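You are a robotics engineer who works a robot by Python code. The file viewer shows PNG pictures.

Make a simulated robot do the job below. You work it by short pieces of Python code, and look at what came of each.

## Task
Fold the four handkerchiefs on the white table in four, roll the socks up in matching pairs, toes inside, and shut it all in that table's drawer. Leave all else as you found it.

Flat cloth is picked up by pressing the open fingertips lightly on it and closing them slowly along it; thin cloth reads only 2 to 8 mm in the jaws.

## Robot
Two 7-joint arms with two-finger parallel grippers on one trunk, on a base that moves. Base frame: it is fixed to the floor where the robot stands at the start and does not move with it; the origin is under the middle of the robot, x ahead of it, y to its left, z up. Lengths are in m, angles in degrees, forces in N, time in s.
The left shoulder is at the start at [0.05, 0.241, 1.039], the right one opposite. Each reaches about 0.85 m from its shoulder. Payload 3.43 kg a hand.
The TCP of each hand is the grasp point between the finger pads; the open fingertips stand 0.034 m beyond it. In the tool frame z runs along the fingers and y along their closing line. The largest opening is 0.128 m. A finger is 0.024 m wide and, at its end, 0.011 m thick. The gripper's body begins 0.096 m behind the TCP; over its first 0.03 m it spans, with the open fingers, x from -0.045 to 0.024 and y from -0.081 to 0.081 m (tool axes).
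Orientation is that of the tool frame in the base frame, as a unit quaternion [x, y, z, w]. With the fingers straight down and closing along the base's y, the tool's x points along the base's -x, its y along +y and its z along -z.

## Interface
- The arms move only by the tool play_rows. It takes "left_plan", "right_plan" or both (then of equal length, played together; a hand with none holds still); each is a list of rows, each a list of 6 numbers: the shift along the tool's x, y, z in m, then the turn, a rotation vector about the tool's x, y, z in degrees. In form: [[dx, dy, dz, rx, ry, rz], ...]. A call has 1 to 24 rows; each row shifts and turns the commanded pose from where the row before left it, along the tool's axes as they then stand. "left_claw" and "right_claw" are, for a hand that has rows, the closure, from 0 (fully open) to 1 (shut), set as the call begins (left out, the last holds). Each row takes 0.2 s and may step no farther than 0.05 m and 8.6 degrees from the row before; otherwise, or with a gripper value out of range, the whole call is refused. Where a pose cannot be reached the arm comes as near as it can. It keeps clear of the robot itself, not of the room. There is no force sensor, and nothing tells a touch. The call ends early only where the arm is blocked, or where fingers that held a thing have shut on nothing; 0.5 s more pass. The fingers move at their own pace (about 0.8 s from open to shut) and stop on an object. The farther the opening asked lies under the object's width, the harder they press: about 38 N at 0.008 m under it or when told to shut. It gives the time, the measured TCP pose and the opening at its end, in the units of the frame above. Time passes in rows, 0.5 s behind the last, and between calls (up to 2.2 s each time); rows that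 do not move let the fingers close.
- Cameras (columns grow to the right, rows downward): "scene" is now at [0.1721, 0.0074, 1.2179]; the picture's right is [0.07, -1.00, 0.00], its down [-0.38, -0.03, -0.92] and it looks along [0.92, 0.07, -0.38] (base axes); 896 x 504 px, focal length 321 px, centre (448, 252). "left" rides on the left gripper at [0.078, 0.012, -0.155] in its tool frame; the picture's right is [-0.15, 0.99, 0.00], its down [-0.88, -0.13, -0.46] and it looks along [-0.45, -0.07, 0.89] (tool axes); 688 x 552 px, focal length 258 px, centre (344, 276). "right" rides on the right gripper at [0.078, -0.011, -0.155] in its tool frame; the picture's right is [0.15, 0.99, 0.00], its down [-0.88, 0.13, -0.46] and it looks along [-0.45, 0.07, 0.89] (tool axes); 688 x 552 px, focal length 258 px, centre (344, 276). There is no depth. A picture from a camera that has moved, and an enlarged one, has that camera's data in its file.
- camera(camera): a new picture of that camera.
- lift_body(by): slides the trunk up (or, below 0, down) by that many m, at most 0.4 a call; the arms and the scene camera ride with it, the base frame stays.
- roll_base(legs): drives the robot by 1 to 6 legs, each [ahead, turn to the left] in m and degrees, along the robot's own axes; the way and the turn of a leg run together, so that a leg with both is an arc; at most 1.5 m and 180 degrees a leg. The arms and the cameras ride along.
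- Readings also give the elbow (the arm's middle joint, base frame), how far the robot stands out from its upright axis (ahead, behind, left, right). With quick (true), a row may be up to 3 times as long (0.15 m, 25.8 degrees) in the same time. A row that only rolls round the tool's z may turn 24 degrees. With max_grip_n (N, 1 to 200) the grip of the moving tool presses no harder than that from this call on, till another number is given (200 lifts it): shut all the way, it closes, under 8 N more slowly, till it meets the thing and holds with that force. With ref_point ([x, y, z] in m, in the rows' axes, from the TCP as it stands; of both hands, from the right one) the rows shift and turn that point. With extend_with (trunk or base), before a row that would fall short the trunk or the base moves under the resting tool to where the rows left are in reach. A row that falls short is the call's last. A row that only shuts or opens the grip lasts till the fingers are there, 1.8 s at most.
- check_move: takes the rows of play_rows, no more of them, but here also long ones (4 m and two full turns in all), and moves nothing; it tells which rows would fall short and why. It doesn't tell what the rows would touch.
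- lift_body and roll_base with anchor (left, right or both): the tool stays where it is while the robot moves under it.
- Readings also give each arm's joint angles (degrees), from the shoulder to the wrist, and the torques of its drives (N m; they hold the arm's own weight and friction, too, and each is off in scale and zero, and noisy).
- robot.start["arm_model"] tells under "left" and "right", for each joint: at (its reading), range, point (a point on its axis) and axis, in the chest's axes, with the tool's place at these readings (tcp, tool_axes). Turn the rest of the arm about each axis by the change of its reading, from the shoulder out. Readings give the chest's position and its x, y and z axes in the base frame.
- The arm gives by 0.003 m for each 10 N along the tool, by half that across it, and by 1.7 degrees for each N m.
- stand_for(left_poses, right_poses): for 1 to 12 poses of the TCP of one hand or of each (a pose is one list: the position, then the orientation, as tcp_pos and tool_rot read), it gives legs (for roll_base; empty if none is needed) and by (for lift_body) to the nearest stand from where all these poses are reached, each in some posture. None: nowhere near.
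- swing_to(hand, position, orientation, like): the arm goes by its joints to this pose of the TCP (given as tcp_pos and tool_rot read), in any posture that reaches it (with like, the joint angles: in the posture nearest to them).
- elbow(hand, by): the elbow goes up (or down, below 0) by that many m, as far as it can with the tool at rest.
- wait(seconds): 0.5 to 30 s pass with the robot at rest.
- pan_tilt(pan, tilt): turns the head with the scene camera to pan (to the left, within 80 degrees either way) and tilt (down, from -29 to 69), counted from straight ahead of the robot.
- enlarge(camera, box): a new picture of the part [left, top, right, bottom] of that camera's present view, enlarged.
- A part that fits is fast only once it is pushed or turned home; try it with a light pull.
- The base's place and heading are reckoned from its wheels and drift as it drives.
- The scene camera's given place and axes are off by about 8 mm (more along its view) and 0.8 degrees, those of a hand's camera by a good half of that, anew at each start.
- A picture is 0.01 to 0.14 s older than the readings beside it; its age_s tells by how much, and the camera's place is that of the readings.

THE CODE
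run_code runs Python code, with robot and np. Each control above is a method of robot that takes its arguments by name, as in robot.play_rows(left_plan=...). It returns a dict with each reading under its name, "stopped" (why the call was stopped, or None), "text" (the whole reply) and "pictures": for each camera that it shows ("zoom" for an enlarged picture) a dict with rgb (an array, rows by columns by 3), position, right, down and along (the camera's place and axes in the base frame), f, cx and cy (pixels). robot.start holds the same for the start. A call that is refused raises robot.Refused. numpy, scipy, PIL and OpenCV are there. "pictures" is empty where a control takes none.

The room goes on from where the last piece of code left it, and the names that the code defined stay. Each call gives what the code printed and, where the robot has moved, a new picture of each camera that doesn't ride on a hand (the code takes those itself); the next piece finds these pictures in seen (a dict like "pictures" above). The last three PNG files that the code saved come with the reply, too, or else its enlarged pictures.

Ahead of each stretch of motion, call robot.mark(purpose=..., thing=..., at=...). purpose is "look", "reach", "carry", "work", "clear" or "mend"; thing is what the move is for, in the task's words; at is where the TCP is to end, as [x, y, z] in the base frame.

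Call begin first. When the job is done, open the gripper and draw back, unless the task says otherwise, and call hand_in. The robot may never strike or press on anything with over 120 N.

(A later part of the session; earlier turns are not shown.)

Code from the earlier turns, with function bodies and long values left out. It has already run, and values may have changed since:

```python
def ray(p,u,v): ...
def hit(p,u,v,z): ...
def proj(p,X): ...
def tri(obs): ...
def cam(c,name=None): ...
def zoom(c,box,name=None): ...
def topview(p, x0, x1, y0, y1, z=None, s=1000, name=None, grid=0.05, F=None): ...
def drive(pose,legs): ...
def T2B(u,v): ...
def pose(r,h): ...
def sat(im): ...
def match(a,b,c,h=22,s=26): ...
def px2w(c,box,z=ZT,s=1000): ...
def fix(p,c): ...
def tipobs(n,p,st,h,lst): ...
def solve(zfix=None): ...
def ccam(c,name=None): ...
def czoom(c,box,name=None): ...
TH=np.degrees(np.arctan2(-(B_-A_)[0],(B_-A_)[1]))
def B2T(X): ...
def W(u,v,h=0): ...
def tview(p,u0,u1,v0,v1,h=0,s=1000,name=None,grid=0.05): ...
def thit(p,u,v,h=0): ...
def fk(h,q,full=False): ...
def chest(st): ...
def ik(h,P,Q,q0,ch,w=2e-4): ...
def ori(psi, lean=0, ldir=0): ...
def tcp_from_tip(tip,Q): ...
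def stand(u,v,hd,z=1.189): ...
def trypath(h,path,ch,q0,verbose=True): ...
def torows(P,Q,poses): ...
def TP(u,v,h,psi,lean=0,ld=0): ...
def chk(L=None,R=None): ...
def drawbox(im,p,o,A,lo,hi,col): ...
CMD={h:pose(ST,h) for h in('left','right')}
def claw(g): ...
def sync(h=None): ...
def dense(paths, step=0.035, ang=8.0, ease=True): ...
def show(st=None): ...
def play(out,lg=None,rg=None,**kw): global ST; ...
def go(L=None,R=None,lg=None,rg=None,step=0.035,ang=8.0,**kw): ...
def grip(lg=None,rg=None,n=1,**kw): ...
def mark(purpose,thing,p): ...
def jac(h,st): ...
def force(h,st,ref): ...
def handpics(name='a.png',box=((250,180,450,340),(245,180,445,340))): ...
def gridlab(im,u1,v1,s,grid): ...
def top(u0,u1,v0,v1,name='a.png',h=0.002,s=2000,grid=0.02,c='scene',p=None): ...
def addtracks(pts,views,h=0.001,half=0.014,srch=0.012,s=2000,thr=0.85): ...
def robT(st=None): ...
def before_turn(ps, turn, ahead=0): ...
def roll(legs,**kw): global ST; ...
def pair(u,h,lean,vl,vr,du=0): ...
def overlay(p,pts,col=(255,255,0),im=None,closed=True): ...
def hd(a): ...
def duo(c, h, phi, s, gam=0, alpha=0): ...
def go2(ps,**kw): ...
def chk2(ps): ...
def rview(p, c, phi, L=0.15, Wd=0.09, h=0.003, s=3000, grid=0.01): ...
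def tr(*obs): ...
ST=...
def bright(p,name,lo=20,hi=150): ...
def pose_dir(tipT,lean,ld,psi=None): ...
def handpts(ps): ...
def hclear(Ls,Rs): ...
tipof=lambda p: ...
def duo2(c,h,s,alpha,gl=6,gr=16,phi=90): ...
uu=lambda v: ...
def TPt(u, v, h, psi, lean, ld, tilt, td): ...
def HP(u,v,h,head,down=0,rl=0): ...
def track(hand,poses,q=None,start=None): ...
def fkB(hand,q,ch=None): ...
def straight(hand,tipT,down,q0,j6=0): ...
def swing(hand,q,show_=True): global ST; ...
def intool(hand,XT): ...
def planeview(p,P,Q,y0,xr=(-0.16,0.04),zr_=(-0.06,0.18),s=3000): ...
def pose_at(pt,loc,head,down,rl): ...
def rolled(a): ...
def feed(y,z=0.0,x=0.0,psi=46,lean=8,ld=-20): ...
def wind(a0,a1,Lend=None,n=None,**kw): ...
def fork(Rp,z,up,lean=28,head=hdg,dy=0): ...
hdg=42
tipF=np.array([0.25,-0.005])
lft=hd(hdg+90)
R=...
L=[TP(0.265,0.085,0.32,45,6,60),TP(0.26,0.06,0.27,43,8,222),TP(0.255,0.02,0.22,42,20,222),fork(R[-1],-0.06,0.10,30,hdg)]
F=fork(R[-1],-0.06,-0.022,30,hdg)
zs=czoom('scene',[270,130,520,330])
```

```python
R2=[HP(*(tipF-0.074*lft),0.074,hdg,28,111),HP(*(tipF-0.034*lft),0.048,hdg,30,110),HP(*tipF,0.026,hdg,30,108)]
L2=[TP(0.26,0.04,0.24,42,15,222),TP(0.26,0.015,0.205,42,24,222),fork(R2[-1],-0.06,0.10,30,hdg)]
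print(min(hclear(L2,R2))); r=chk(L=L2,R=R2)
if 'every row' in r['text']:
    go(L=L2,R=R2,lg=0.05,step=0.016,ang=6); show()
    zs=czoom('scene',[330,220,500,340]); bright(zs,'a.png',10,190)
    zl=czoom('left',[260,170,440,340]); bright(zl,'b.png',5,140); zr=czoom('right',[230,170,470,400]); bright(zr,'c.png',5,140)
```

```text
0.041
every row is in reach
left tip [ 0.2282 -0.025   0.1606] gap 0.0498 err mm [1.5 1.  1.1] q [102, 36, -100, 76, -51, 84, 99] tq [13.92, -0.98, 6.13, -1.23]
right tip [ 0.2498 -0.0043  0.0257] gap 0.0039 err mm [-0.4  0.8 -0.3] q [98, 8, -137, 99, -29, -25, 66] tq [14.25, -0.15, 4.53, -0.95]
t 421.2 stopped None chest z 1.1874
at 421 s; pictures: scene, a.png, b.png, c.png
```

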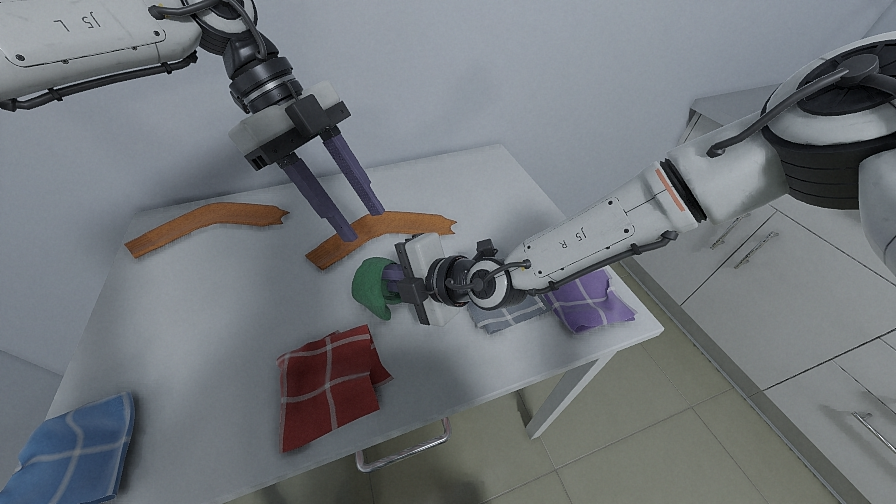

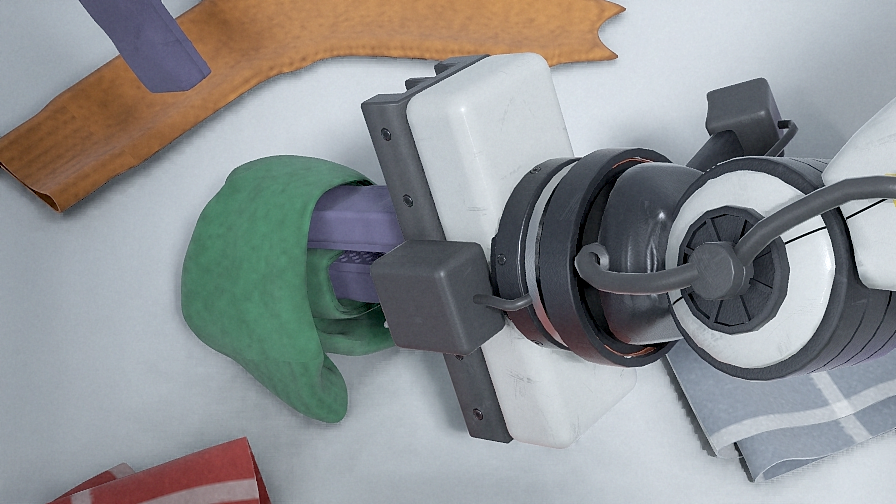

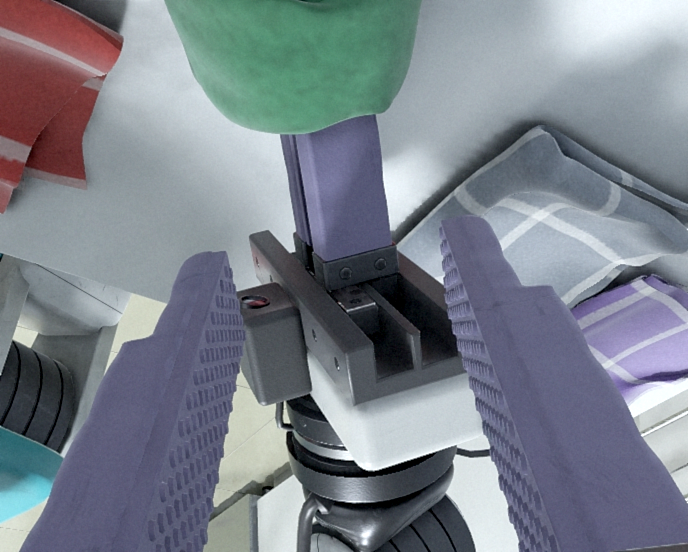

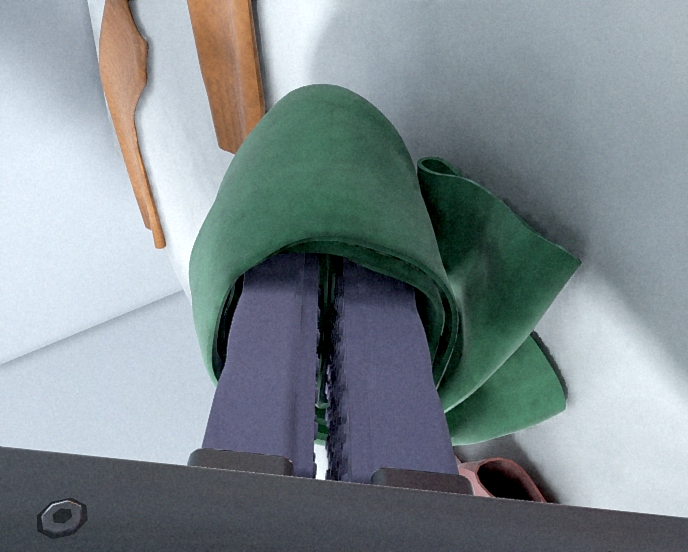

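```python
tipG=tipF+0.016*lft+0.014*hd(hdg)
R3=[HP(*((tipF+tipG)/2),0.026,hdg,32,85),HP(*tipG,0.026,hdg,33,62)]
L3=[fork(R3[0],-0.06,0.10,31,hdg),fork(R3[1],-0.06,0.10,32,hdg)]
for p in R3:
    hp=np.array([B2T(x) for x in handpts(p)]); print(hp[np.argsort(hp[:,2])[:3]].round(3).tolist())
print(min(hclear(L3,R3))); r=chk(L=L3,R=R3)
if 'every row' in r['text']:
    go(L=L3,R=R3,step=0.01,ang=7); show()
    zs=czoom('scene',[320,215,490,335]); bright(zs,'a.png',10,190)
    zl=czoom('left',[250,110,450,320]); bright(zl,'b.png',5,140); zr=czoom('right',[230,170,470,400]); bright(zr,'c.png',5,140)
```

```text
[[0.109, -0.07, 0.023], [0.25, 0.006, 0.026], [0.158, -0.119, 0.028]]
[[0.13, -0.089, 0.019], [0.25, 0.016, 0.026], [0.111, -0.106, 0.035]]
0.038
every row is in reach
left tip [0.232  0.0005 0.1625] gap 0.0498 err mm [1.5 1.6 0.5] q [101, 40, -100, 76, -49, 86, 96] tq [14.24, -0.73, 5.92, -0.31]
right tip [0.25   0.0168 0.0254] gap 0.0039 err mm [ 0.1  0.7 -0.6] q [102, 2, -138, 98, -20, -25, 18] tq [15.15, 0.7, 5.11, -1.64]
t 423.3 stopped None chest z 1.1843
at 424 s; pictures: scene, a.png, b.png, c.png
```

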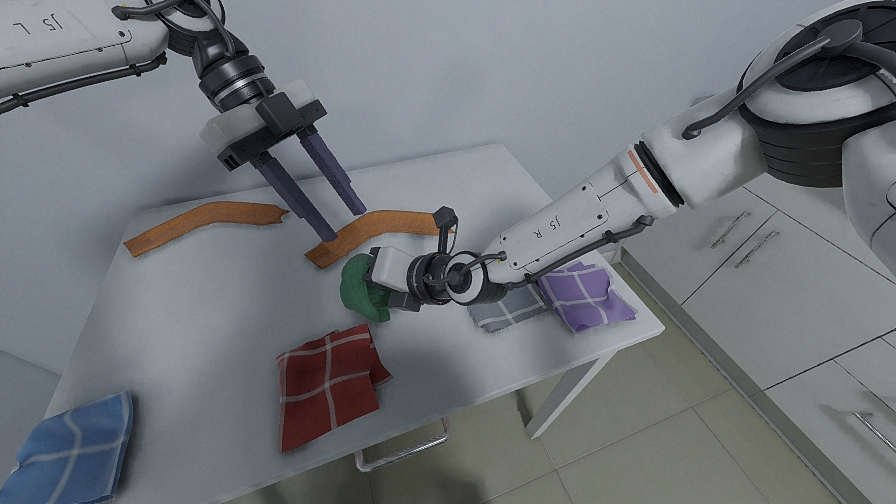

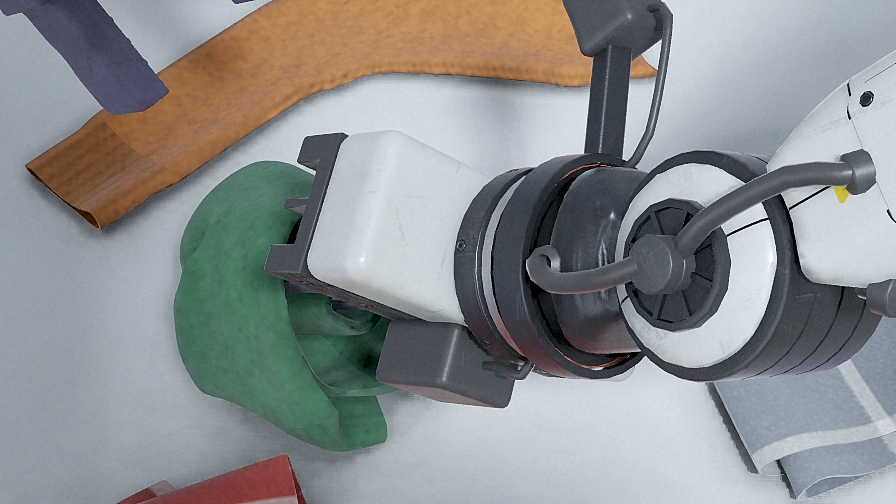

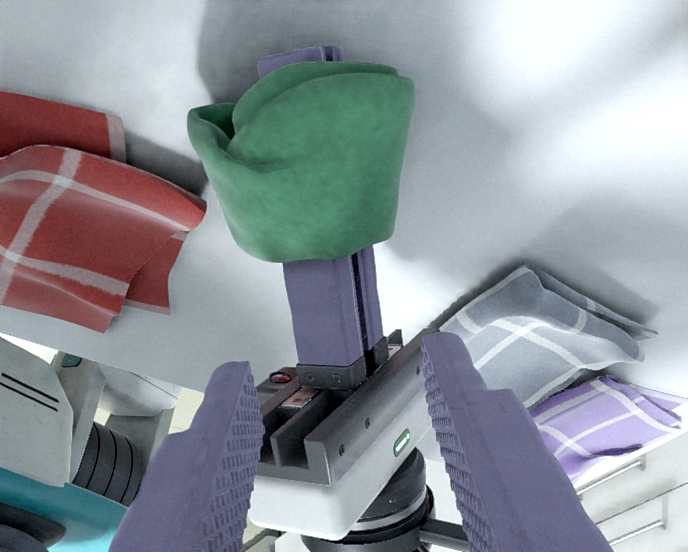

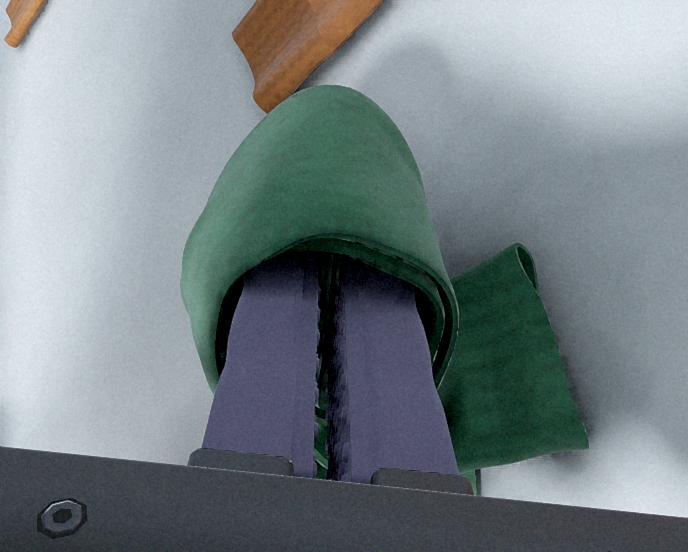

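```python
for nm,p,a in[('outer cuff near corner',zs,(386,442)),('outer bulge',zs,(340,450)),('outer cuff other',zs,(378,397)),('inner corner near',zr,(589,448)),('inner corner far',zr,(520,243)),('far bulge',zs,(195,388))]:
    print(nm,thit(p,*a,0.004))
P,Q=pose(ST,'right')
for z in(-0.03,-0.04,-0.05,-0.06): print(z,np.round(proj(zl,P+Q.apply([0,-0.024,z]))),np.round(proj(zr,P+Q.apply([0.016,0.0,z]))),np.round(proj(zr,P+Q.apply([0.0,0.026,z]))),B2T(P+Q.apply([0,0,z])))
for y in(-0.02,0.02):
    for x in(-0.013,0.013): print(x,y,np.round(proj(zl,P+Q.apply([x,y,-0.06]))))
```

```text
outer cuff near corner [ 0.1603 -0.0247  0.004 ]
outer bulge [ 0.1627 -0.007   0.004 ]
outer cuff other [ 0.1814 -0.0261  0.004 ]
inner corner near [ 0.185  -0.0586  0.004 ]
inner corner far [ 0.2382 -0.0407  0.004 ]
far bulge [0.2097 0.043  0.004 ]
-0.03 [300. 235.] [329. 263.] [430. 337.] [ 0.2099 -0.0188  0.0603]
-0.04 [304. 261.] [329. 286.] [436. 364.] [ 0.2036 -0.0244  0.0657]
-0.05 [308. 286.] [329. 313.] [444. 394.] [ 0.1973 -0.03    0.0712]
-0.06 [312. 310.] [330. 344.] [453. 429.] [ 0.1911 -0.0355  0.0766]
-0.013 -0.02 [290. 307.]
0.013 -0.02 [344. 307.]
-0.013 0.02 [333. 281.]
0.013 0.02 [384. 280.]
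at 424 s; pictures: none, as the robot has not moved
```

```python
Rp=pose(ST,'right')
F1=fork(Rp,-0.062,0.04,33,hdg); F2=fork(Rp,-0.0635,-0.018,33,hdg)
def inR(p,pts): return np.round(Rp[1].inv().apply(p[0]+p[1].apply(pts)-Rp[0]),3)
print(inR(F2,[[-0.045,y,z] for y in(-0.081,0,0.081) for z in(-0.096,)]))
r=chk(L=[F1,F2])
if 'every row' in r['text']:
    mark('work','green socks',F2)
    go(L=[F1],lg=0.056,step=0.02)
    zl=czoom('left',[250,110,450,320]); bright(zl,'a.png',5,140)
    print(intool('left',B2T(Rp[0]+Rp[1].apply([0,0,-0.0635]))))
```

```text
[[-0.02  -0.137 -0.109]
 [ 0.052 -0.099 -0.109]
 [ 0.124 -0.062 -0.108]]
every row is in reach
[-0.0021  0.0007  0.0757]
at 425 s; pictures: scene, a.png
```

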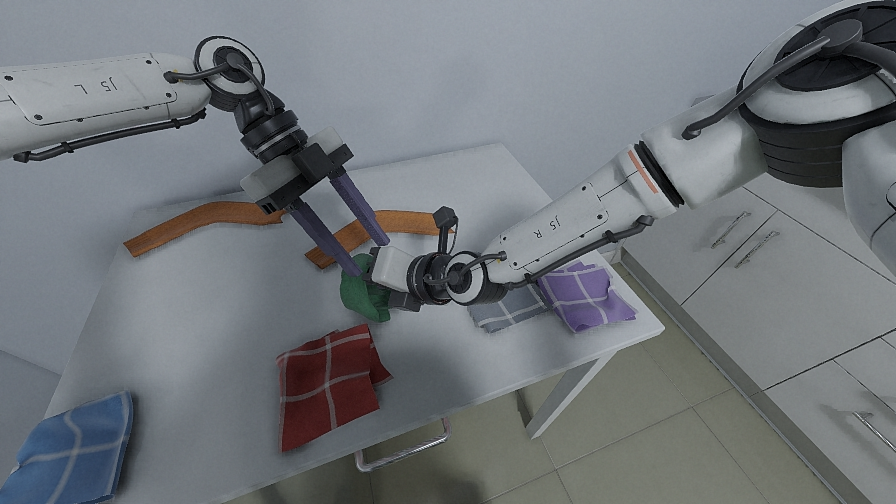

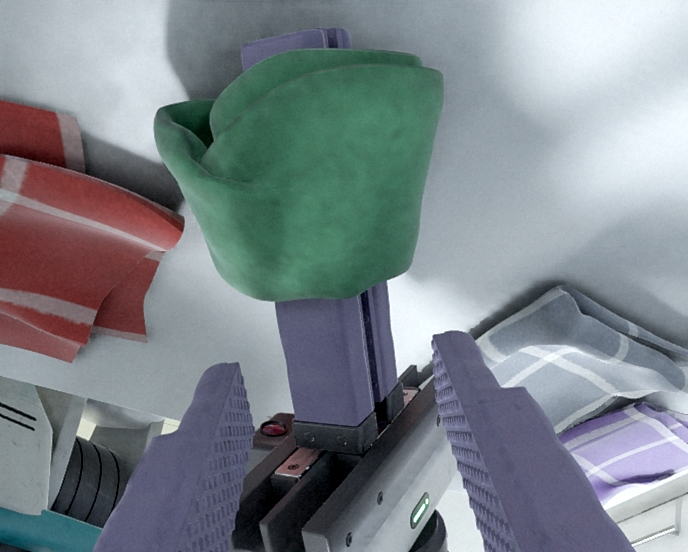

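```python
go(L=[F2],step=0.015)
P,Q=CMD['right']; back=lambda d:(P+Q.apply([0,0,-d]),Q)
go(R=[back(0.002),back(0.05)],rg=0.012,step=[0.0007,0.01],max_grip_n=200); show()
zs=czoom('scene',[320,215,490,335]); bright(zs,'a.png',10,190)
zl=czoom('left',[250,130,450,320]); bright(zl,'b.png',5,140); zr=czoom('right',[230,130,470,360]); bright(zr,'c.png',5,140)
```

```text
left tip [ 0.1822 -0.043   0.0645] gap 0.056 err mm [0.6 1.1 1.1] q [91, 38, -103, 85, -54, 70, 99] tq [13.61, -0.41, 5.87, -0.28]
right tip [ 0.2185 -0.0111  0.0528] gap 0.012 err mm [-0.1  0.7 -0.4] q [105, 10, -137, 109, -18, -26, 12] tq [14.34, 0.21, 5.06, -1.02]
t 428.8 stopped None chest z 1.1879
at 429 s; pictures: scene, a.png, b.png, c.png
```

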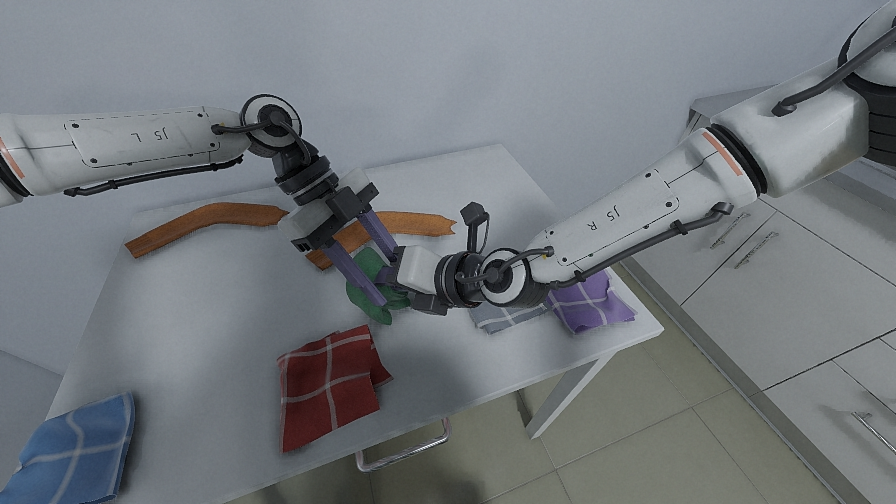

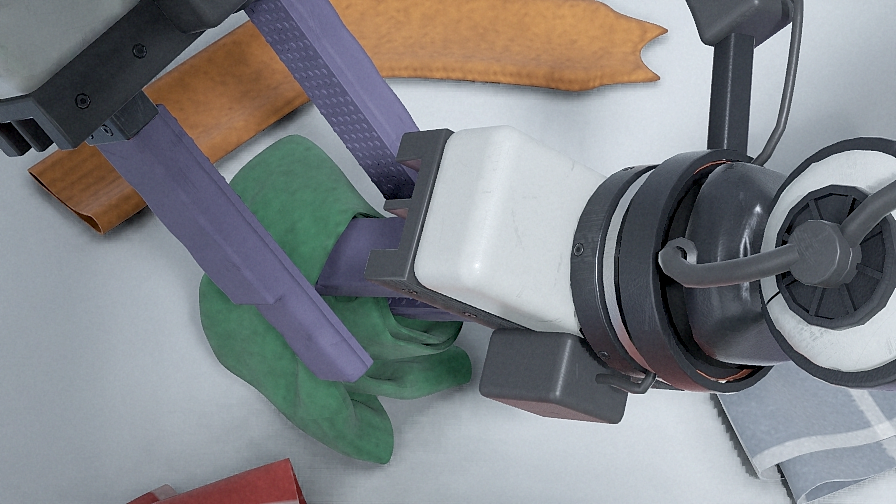

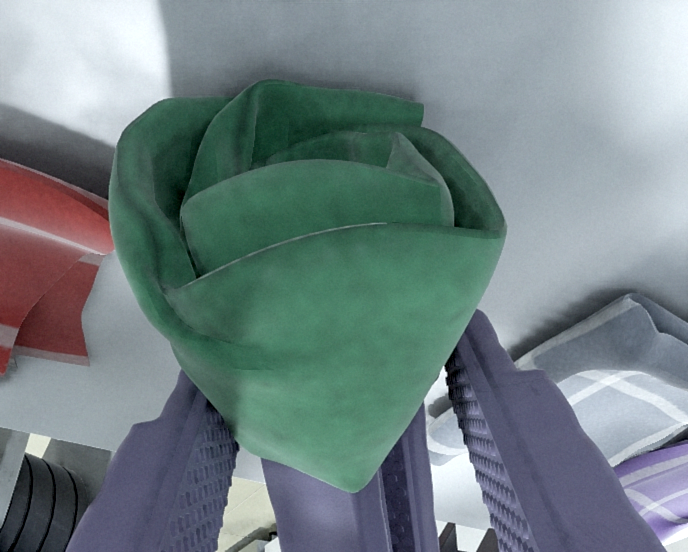

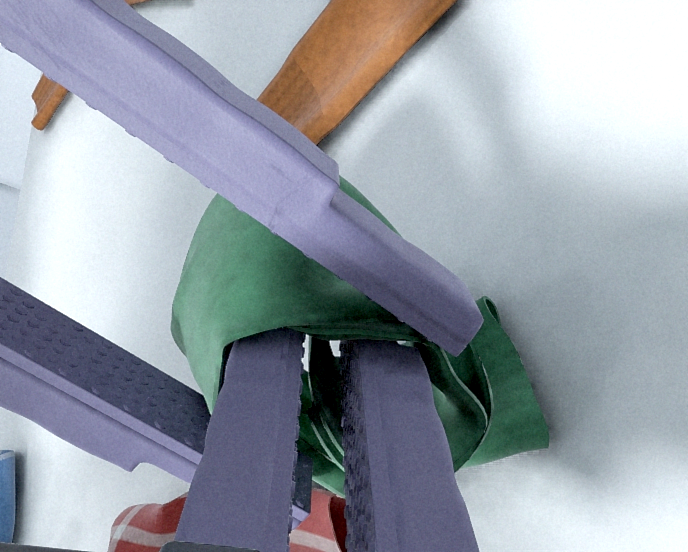

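```python
Rg=HP(*(tipG-0.006*lft),0.028,hdg,33,90)
F3=fork(Rg,-0.066,-0.027,33,hdg)
mark('mend','green socks',Rg)
r=chk(L=[F3],R=[Rg])
if 'every row' in r['text']:
    go(L=[F3],R=[Rg],lg=0.07,step=0.008,ang=5); show()
    zs=czoom('scene',[320,215,490,335]); bright(zs,'a.png',10,190)
    zl=czoom('left',[250,130,450,320]); bright(zl,'b.png',5,140); zr=czoom('right',[230,170,470,400]); bright(zr,'c.png',5,140)
```

```text
every row is in reach
left tip [ 0.1815 -0.053   0.061 ] gap 0.07 err mm [1.1 1.2 1.2] q [91, 36, -103, 84, -55, 69, 100] tq [13.62, 0.31, 6.13, 0.1]
right tip [0.2542 0.0122 0.0278] gap 0.012 err mm [ 0.4  0.4 -0.2] q [94, 9, -129, 97, -8, -21, 23] tq [15.04, -0.12, 5.79, -0.71]
t 430.8 stopped None chest z 1.1879
at 431 s; pictures: scene, a.png, b.png, c.png
```

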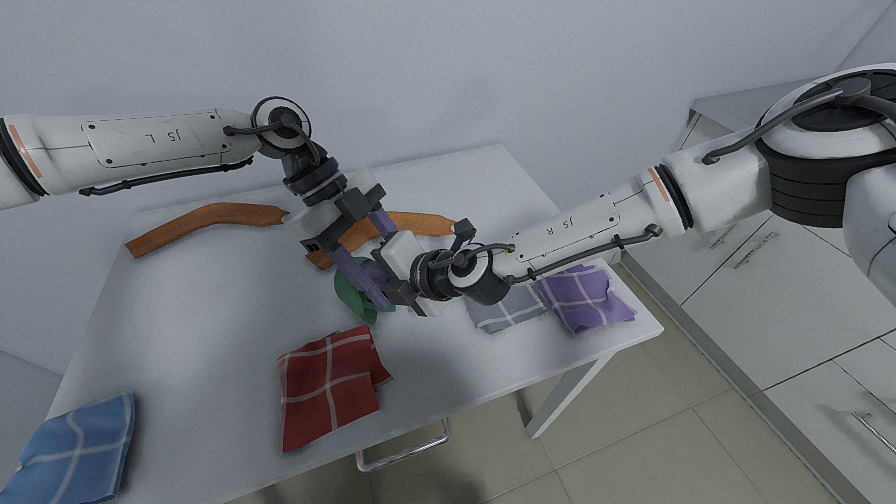

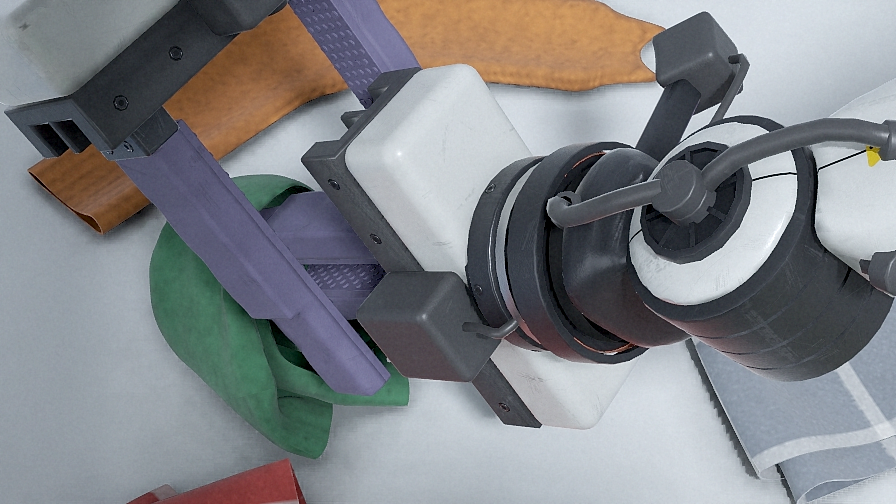

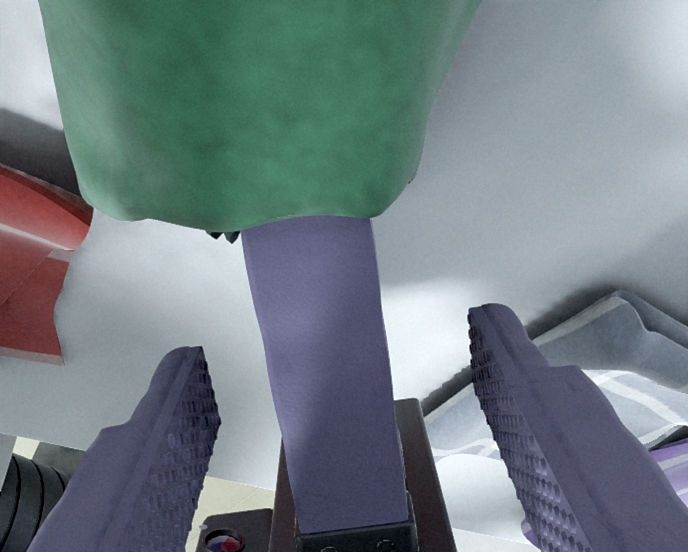

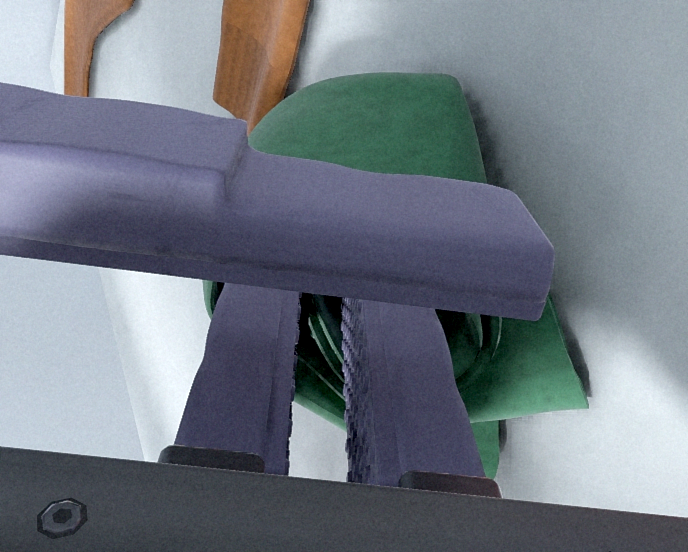

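```python
P,Q=CMD['right']; back=lambda d:(P+Q.apply([0,0,-d]),Q)
Ff=fork(CMD['right'],-0.045,-0.027,33,hdg)
mark('work','green socks',back(0.095))
r=chk(L=[Ff,Ff],R=[back(0.01),back(0.095)])
go(L=[Ff],R=[back(0.01)],lg=0.031,step=0.005)
go(R=[back(0.095)],step=0.009); show()
zs=czoom('scene',[320,215,490,335]); bright(zs,'a.png',10,190)
zl=czoom('left',[230,100,470,320]); bright(zl,'b.png',5,140); zr=czoom('right',[230,100,470,330]); bright(zr,'c.png',5,140)
```

```text
every row is in reach
left tip [ 0.1947 -0.0413  0.0492] gap 0.0308 err mm [1.2 1.1 0.8] q [90, 37, -103, 82, -54, 70, 97] tq [14.57, 0.1, 6.27, 0.26]
right tip [ 0.1947 -0.0411  0.0794] gap 0.012 err mm [ 0.1  0.3 -0.4] q [106, 22, -133, 117, -9, -24, 24] tq [14.35, 0.49, 5.81, -0.54]
t 434.9 stopped None chest z 1.1862
at 435 s; pictures: scene, a.png, b.png, c.png
```

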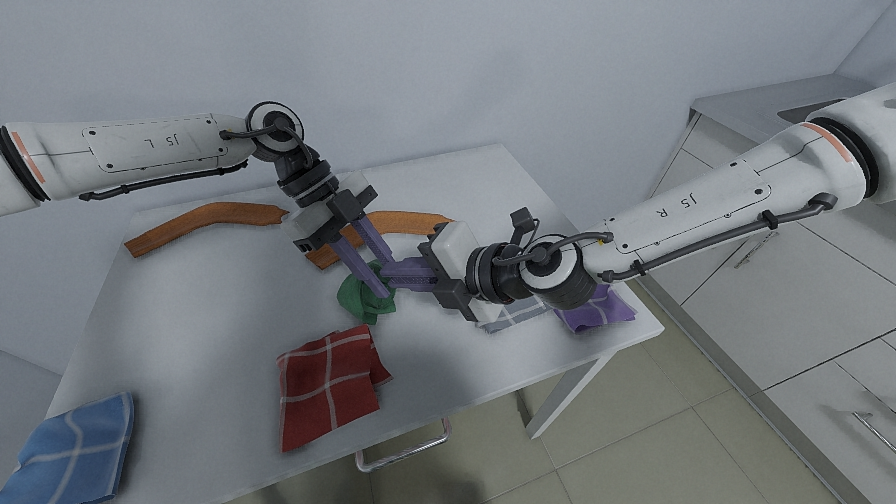

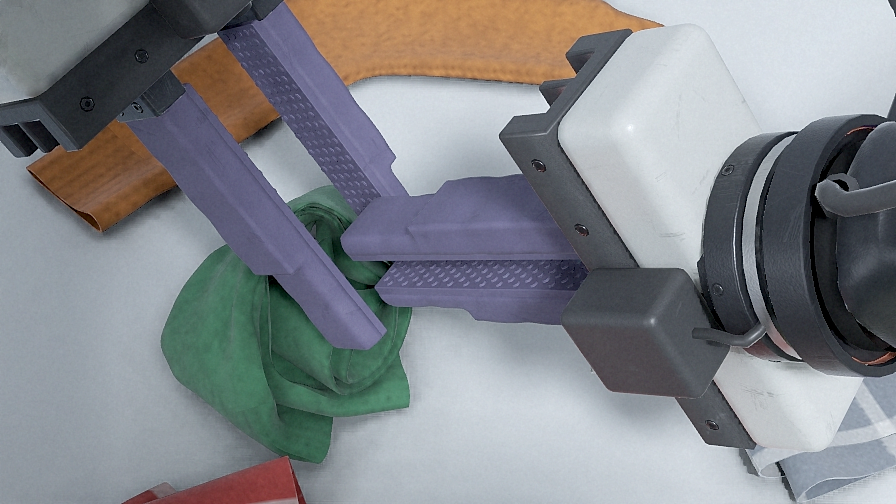

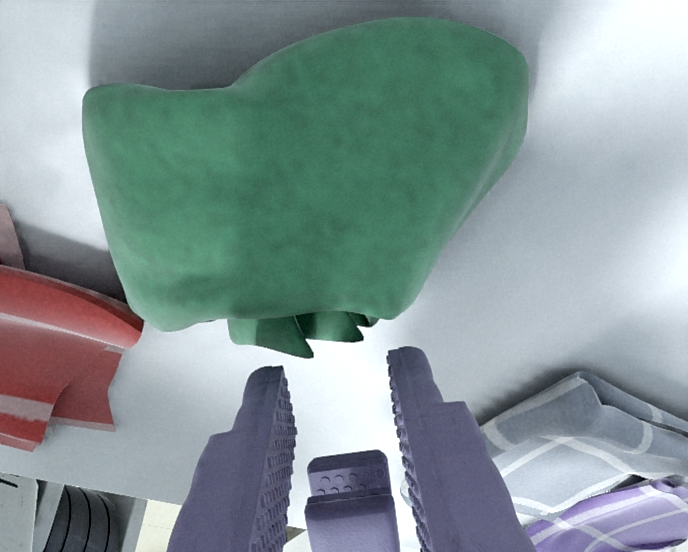

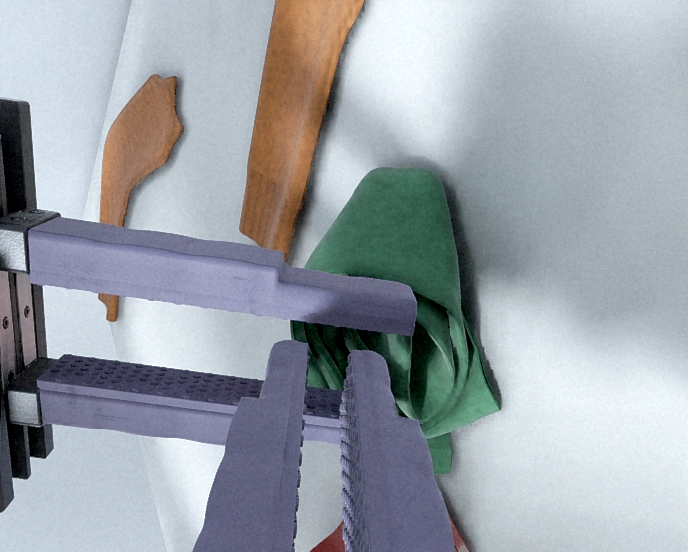

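```python
cO=np.array([0.475,0.423]); el=hd(-59); ew=hd(31)
cp=cO+el*0.020-ew*0.011
L=[fork(Rg,-0.045,0.03,30,hdg),TP(0.27,0.10,0.14,38,6,222),TP(0.38,0.28,0.11,33,12,31),TP(cp[0]-0.025,cp[1]-0.012,0.055,31,22,31)]
R=[back(0.11),HP(0.15,-0.085,0.125,hdg,33,90),HP(0.145,-0.09,0.13,hdg,33,90),HP(0.145,-0.09,0.13,hdg,33,90)]
print(min(hclear(L,R))); r=chk(L=L+[TPt(*cp,0.0045,31,18,31,2.5,-59)],R=R+[R[-1]])
if 'every row' in r['text']:
    mark('clear','green socks',L[1]); 
    go(L=L[:2],R=R[:2],step=[0.02,0.035])
    mark('reach','orange sock',TP(*cp,0.006,31,18,31))
    go(L=L[2:],lg=0.05,step=0.04); show()
    zs=czoom('scene',[315,235,435,335]); bright(zs,'a.png',10,190)
    zr=czoom('right',[280,150,440,330]); bright(zr,'c.png',5,140)
    z=czoom('left',[240,110,460,310])
    top(0.43,0.55,0.33,0.48,'b.png',h=0.008,s=5000,grid=0.01,p=z)
```

```text
0.018
every row is in reach
left tip [0.4525 0.3891 0.0565] gap 0.0498 err mm [1.6 1.  1.5] q [103, 64, -118, 72, -99, 65, 63] tq [11.74, -2.38, 5.73, -0.99]
right tip [ 0.1499 -0.0832  0.1246] gap 0.012 err mm [-0.2  1.7 -0.4] q [117, 33, -138, 129, -8, -21, 22] tq [12.0, -0.52, 5.11, -0.86]
t 439.9 stopped None chest z 1.1878
at 440 s; pictures: scene, a.png, c.png, b.png
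```

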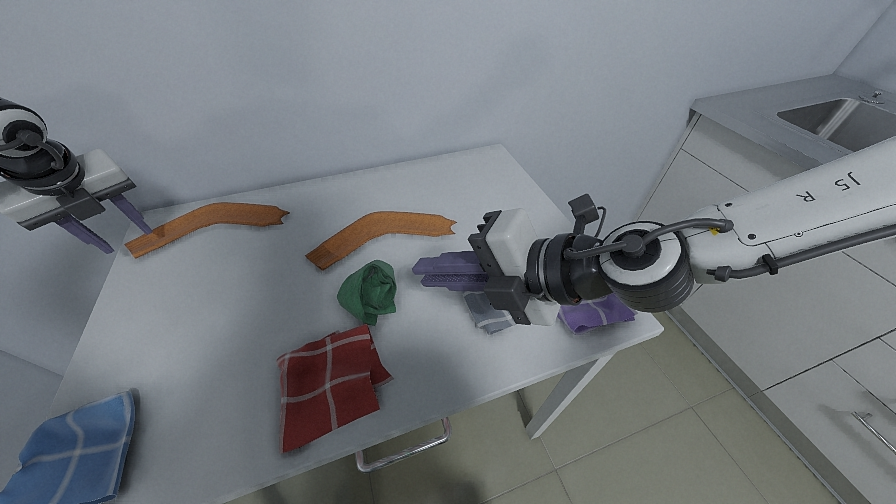

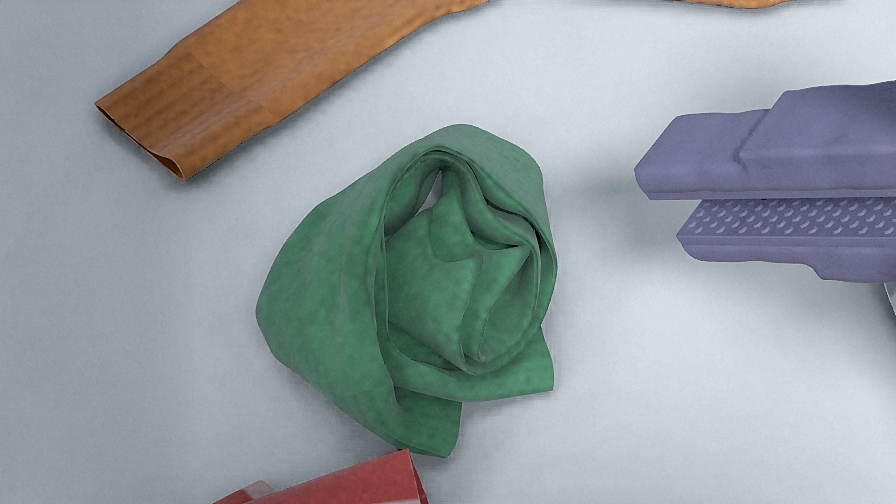

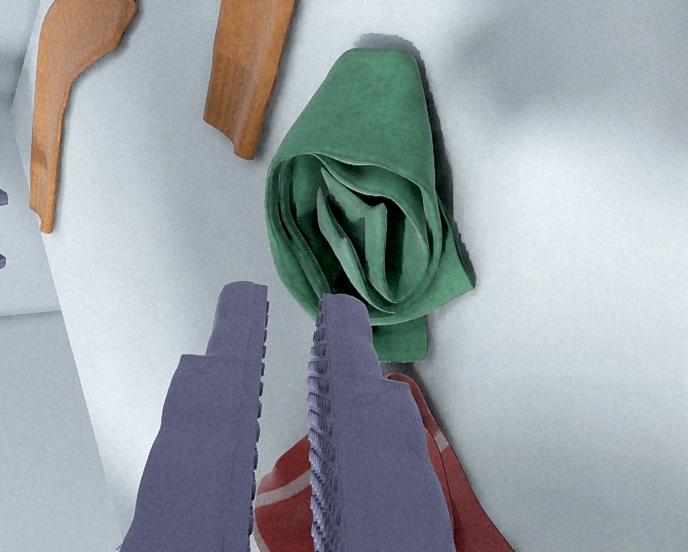

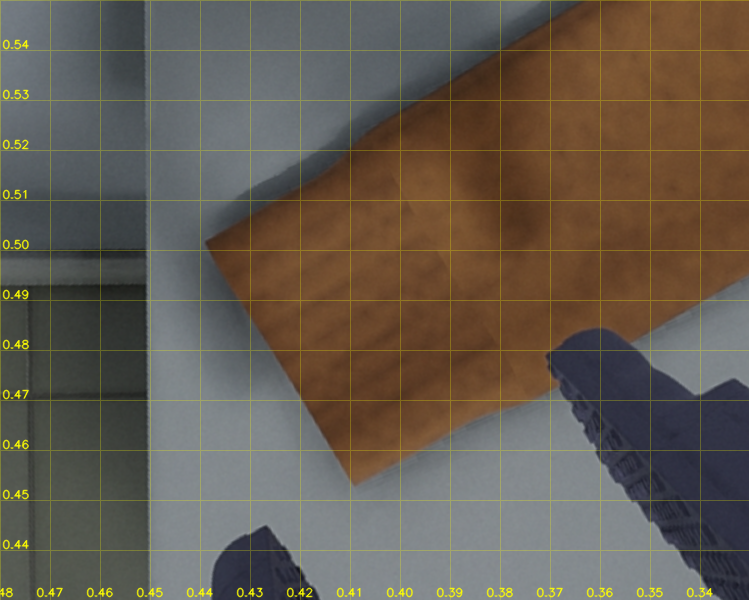

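```python
cO=np.array([0.4775,0.424]); cp=cO+el*0.020-ew*0.009
L=[TPt(*(cp-0.001),0.028,31,18,31,2.5,-59),TPt(*(cp-0.001),0.0040,31,18,31,2.5,-59)]
r=chk(L=L)
if 'every row' in r['text']:
    mark('reach','orange sock',L[-1])
    go(L=L,step=[0.02,0.01])
    grip(lg=0.0,max_grip_n=14); show()
    z=czoom('left',[240,150,460,330],'b.png')
    zs=czoom('scene',[90,190,220,280],'a.png')
```

```text
every row is in reach
left tip [0.4802 0.4017 0.0071] gap 0.0048 err mm [0.8 0.7 3.1] q [92, 57, -114, 52, -87, 58, 49] tq [10.29, -0.69, 3.04, -1.05]
right tip [ 0.1494 -0.0836  0.125 ] gap 0.012 err mm [-0.7  1.3 -0.1] q [117, 33, -138, 129, -8, -21, 22] tq [11.93, -0.25, 4.8, -0.84]
t 444.8 stopped None chest z 1.1878
at 445 s; pictures: scene, b.png, a.png
```

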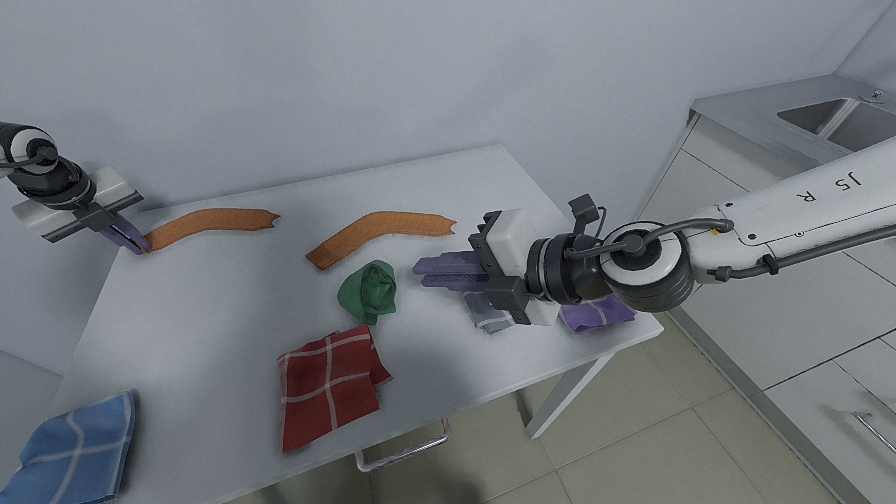

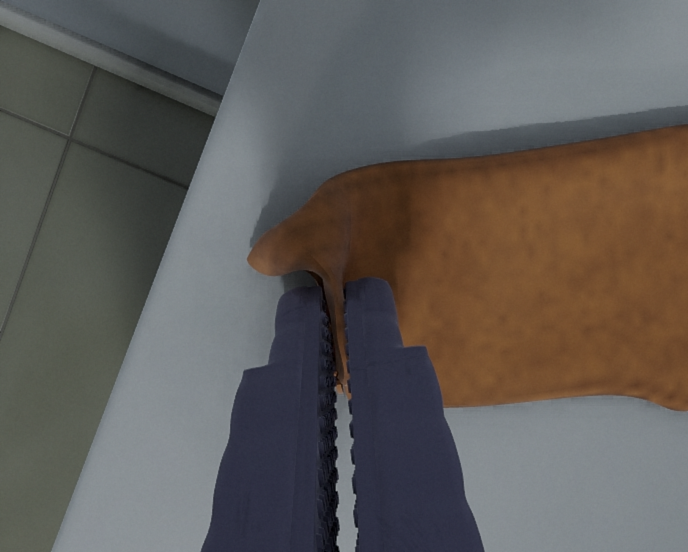

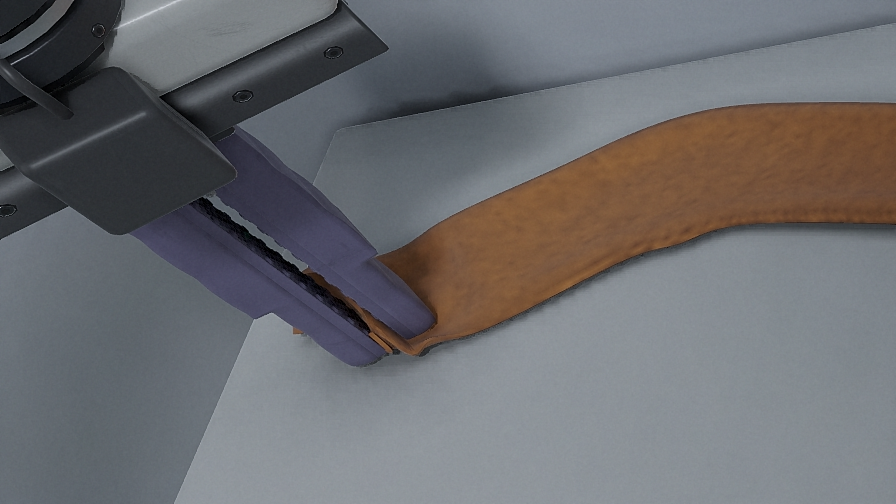

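```python
L=[TP(0.48,0.36,0.10,33,24,20),TP(0.46,0.27,0.22,40,30,0),TP(0.42,0.12,0.32,48,36,-20),TP(0.37,-0.08,0.33,55,38,-35),TP(0.35,-0.205,0.315,58,38,-40)]
print(track('left',L),min(hclear(L,[CMD['right']]*5))); r=chk(L=L)
if 'every row' in r['text']:
    mark('carry','orange sock',TP(0.342,0.036,0.02,31,16,31))
    go(L=L,step=0.03); show()
    zs=czoom('scene',[330,20,620,270],'a.png')
    pl=ccam('left','b.png');pr=ccam('right','c.png')
```

```text
(array([114.,  11., -95.,  68., -91.,  68., 138.]), np.float64(0.0)) 0.142
every row is in reach
left tip [ 0.3504 -0.2041  0.3157] gap 0.0045 err mm [0.3 0.9 0.7] q [117, 11, -100, 68, -87, 66, 137] tq [15.27, 1.62, 5.27, -2.3]
right tip [ 0.1498 -0.0831  0.1248] gap 0.012 err mm [-0.3  1.8 -0.2] q [117, 33, -138, 129, -8, -21, 22] tq [11.66, -0.77, 5.22, -1.12]
t 451.6 stopped None chest z 1.1873
at 454 s; pictures: scene, a.png, b.png, c.png
```

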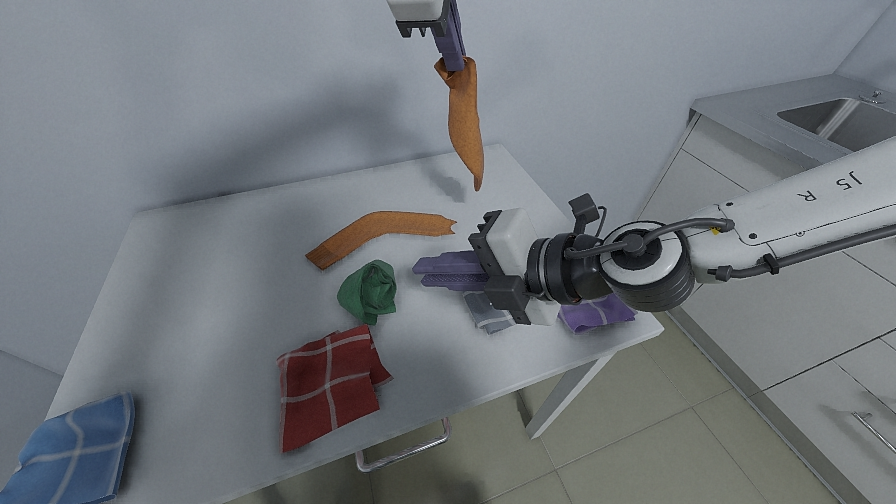

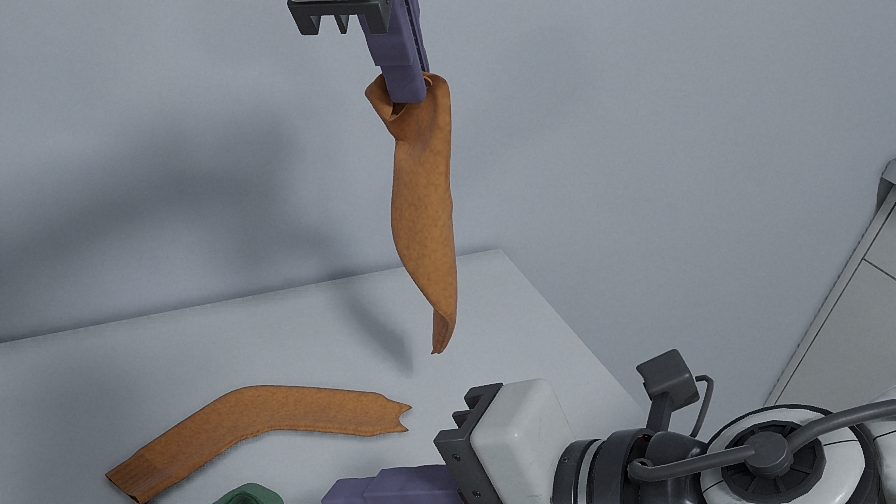

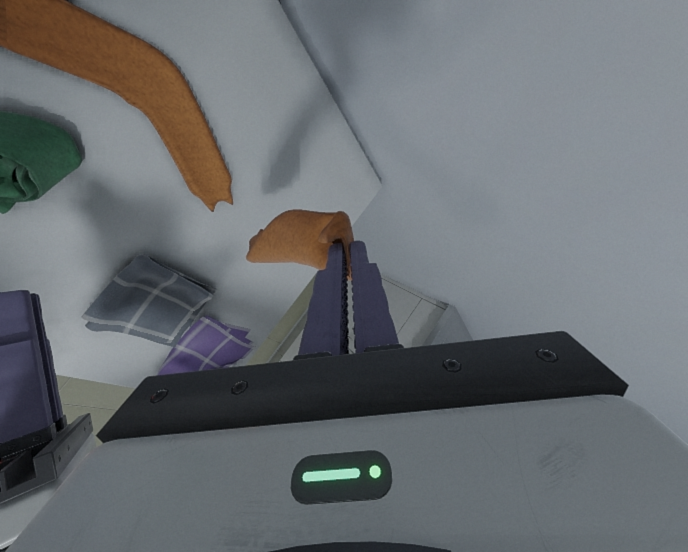

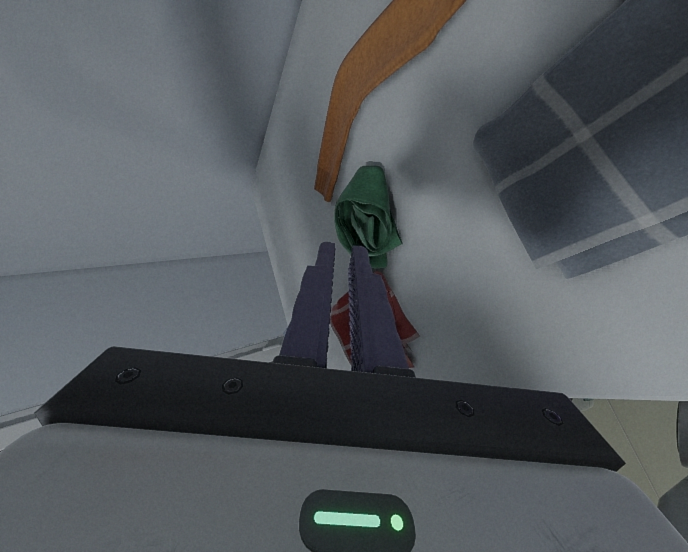

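```python
zs=czoom('scene',[425,100,525,200]); bright(zs,'a.png',10,190)
zl=czoom('left',[230,190,370,290]); bright(zl,'b.png',10,190)
```

```text
at 457 s; pictures: a.png, b.png
```

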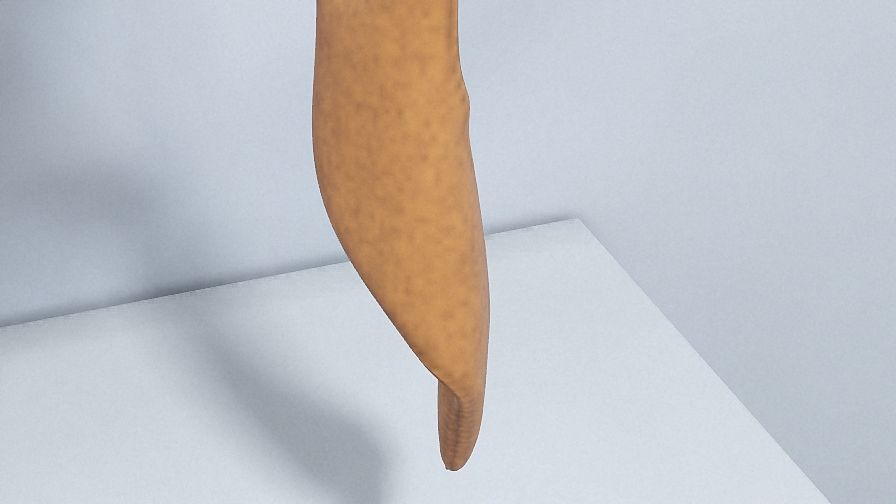

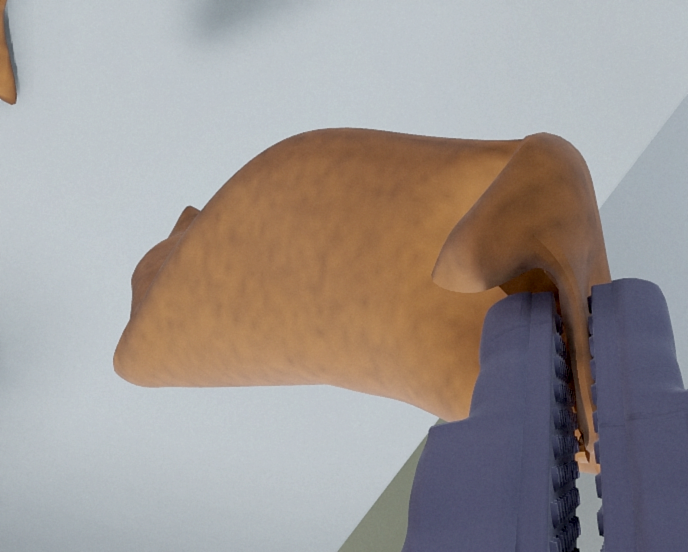

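```python
L=[TP(0.35,-0.205,0.315,30,40,-30),TP(0.35,-0.205,0.312,0,42,-20)]
print(track('left',L),min(hclear(L,[CMD['right']]*2))); r=chk(L=L)
if 'every row' in r['text']:
    go(L=L,step=0.03,ang=7); show()
    zs=czoom('scene',[380,30,580,240]); bright(zs,'a.png',10,190)
    zl=czoom('left',[230,180,450,350]); bright(zl,'b.png',10,190)
```

```text
(array([ 120.,    3., -106.,   68.,  -95.,   71.,   87.]), np.float64(0.0)) 0.134
every row is in reach
left tip [ 0.3505 -0.2046  0.3131] gap 0.0045 err mm [0.4 0.4 1. ] q [120, 4, -106, 68, -95, 71, 87] tq [14.7, 1.96, 4.59, -3.65]
right tip [ 0.1497 -0.0834  0.1248] gap 0.012 err mm [-0.4  1.5 -0.2] q [117, 33, -138, 129, -8, -21, 22] tq [11.48, -0.54, 4.98, -0.99]
t 460.3 stopped None chest z 1.1873
at 461 s; pictures: scene, a.png, b.png
```

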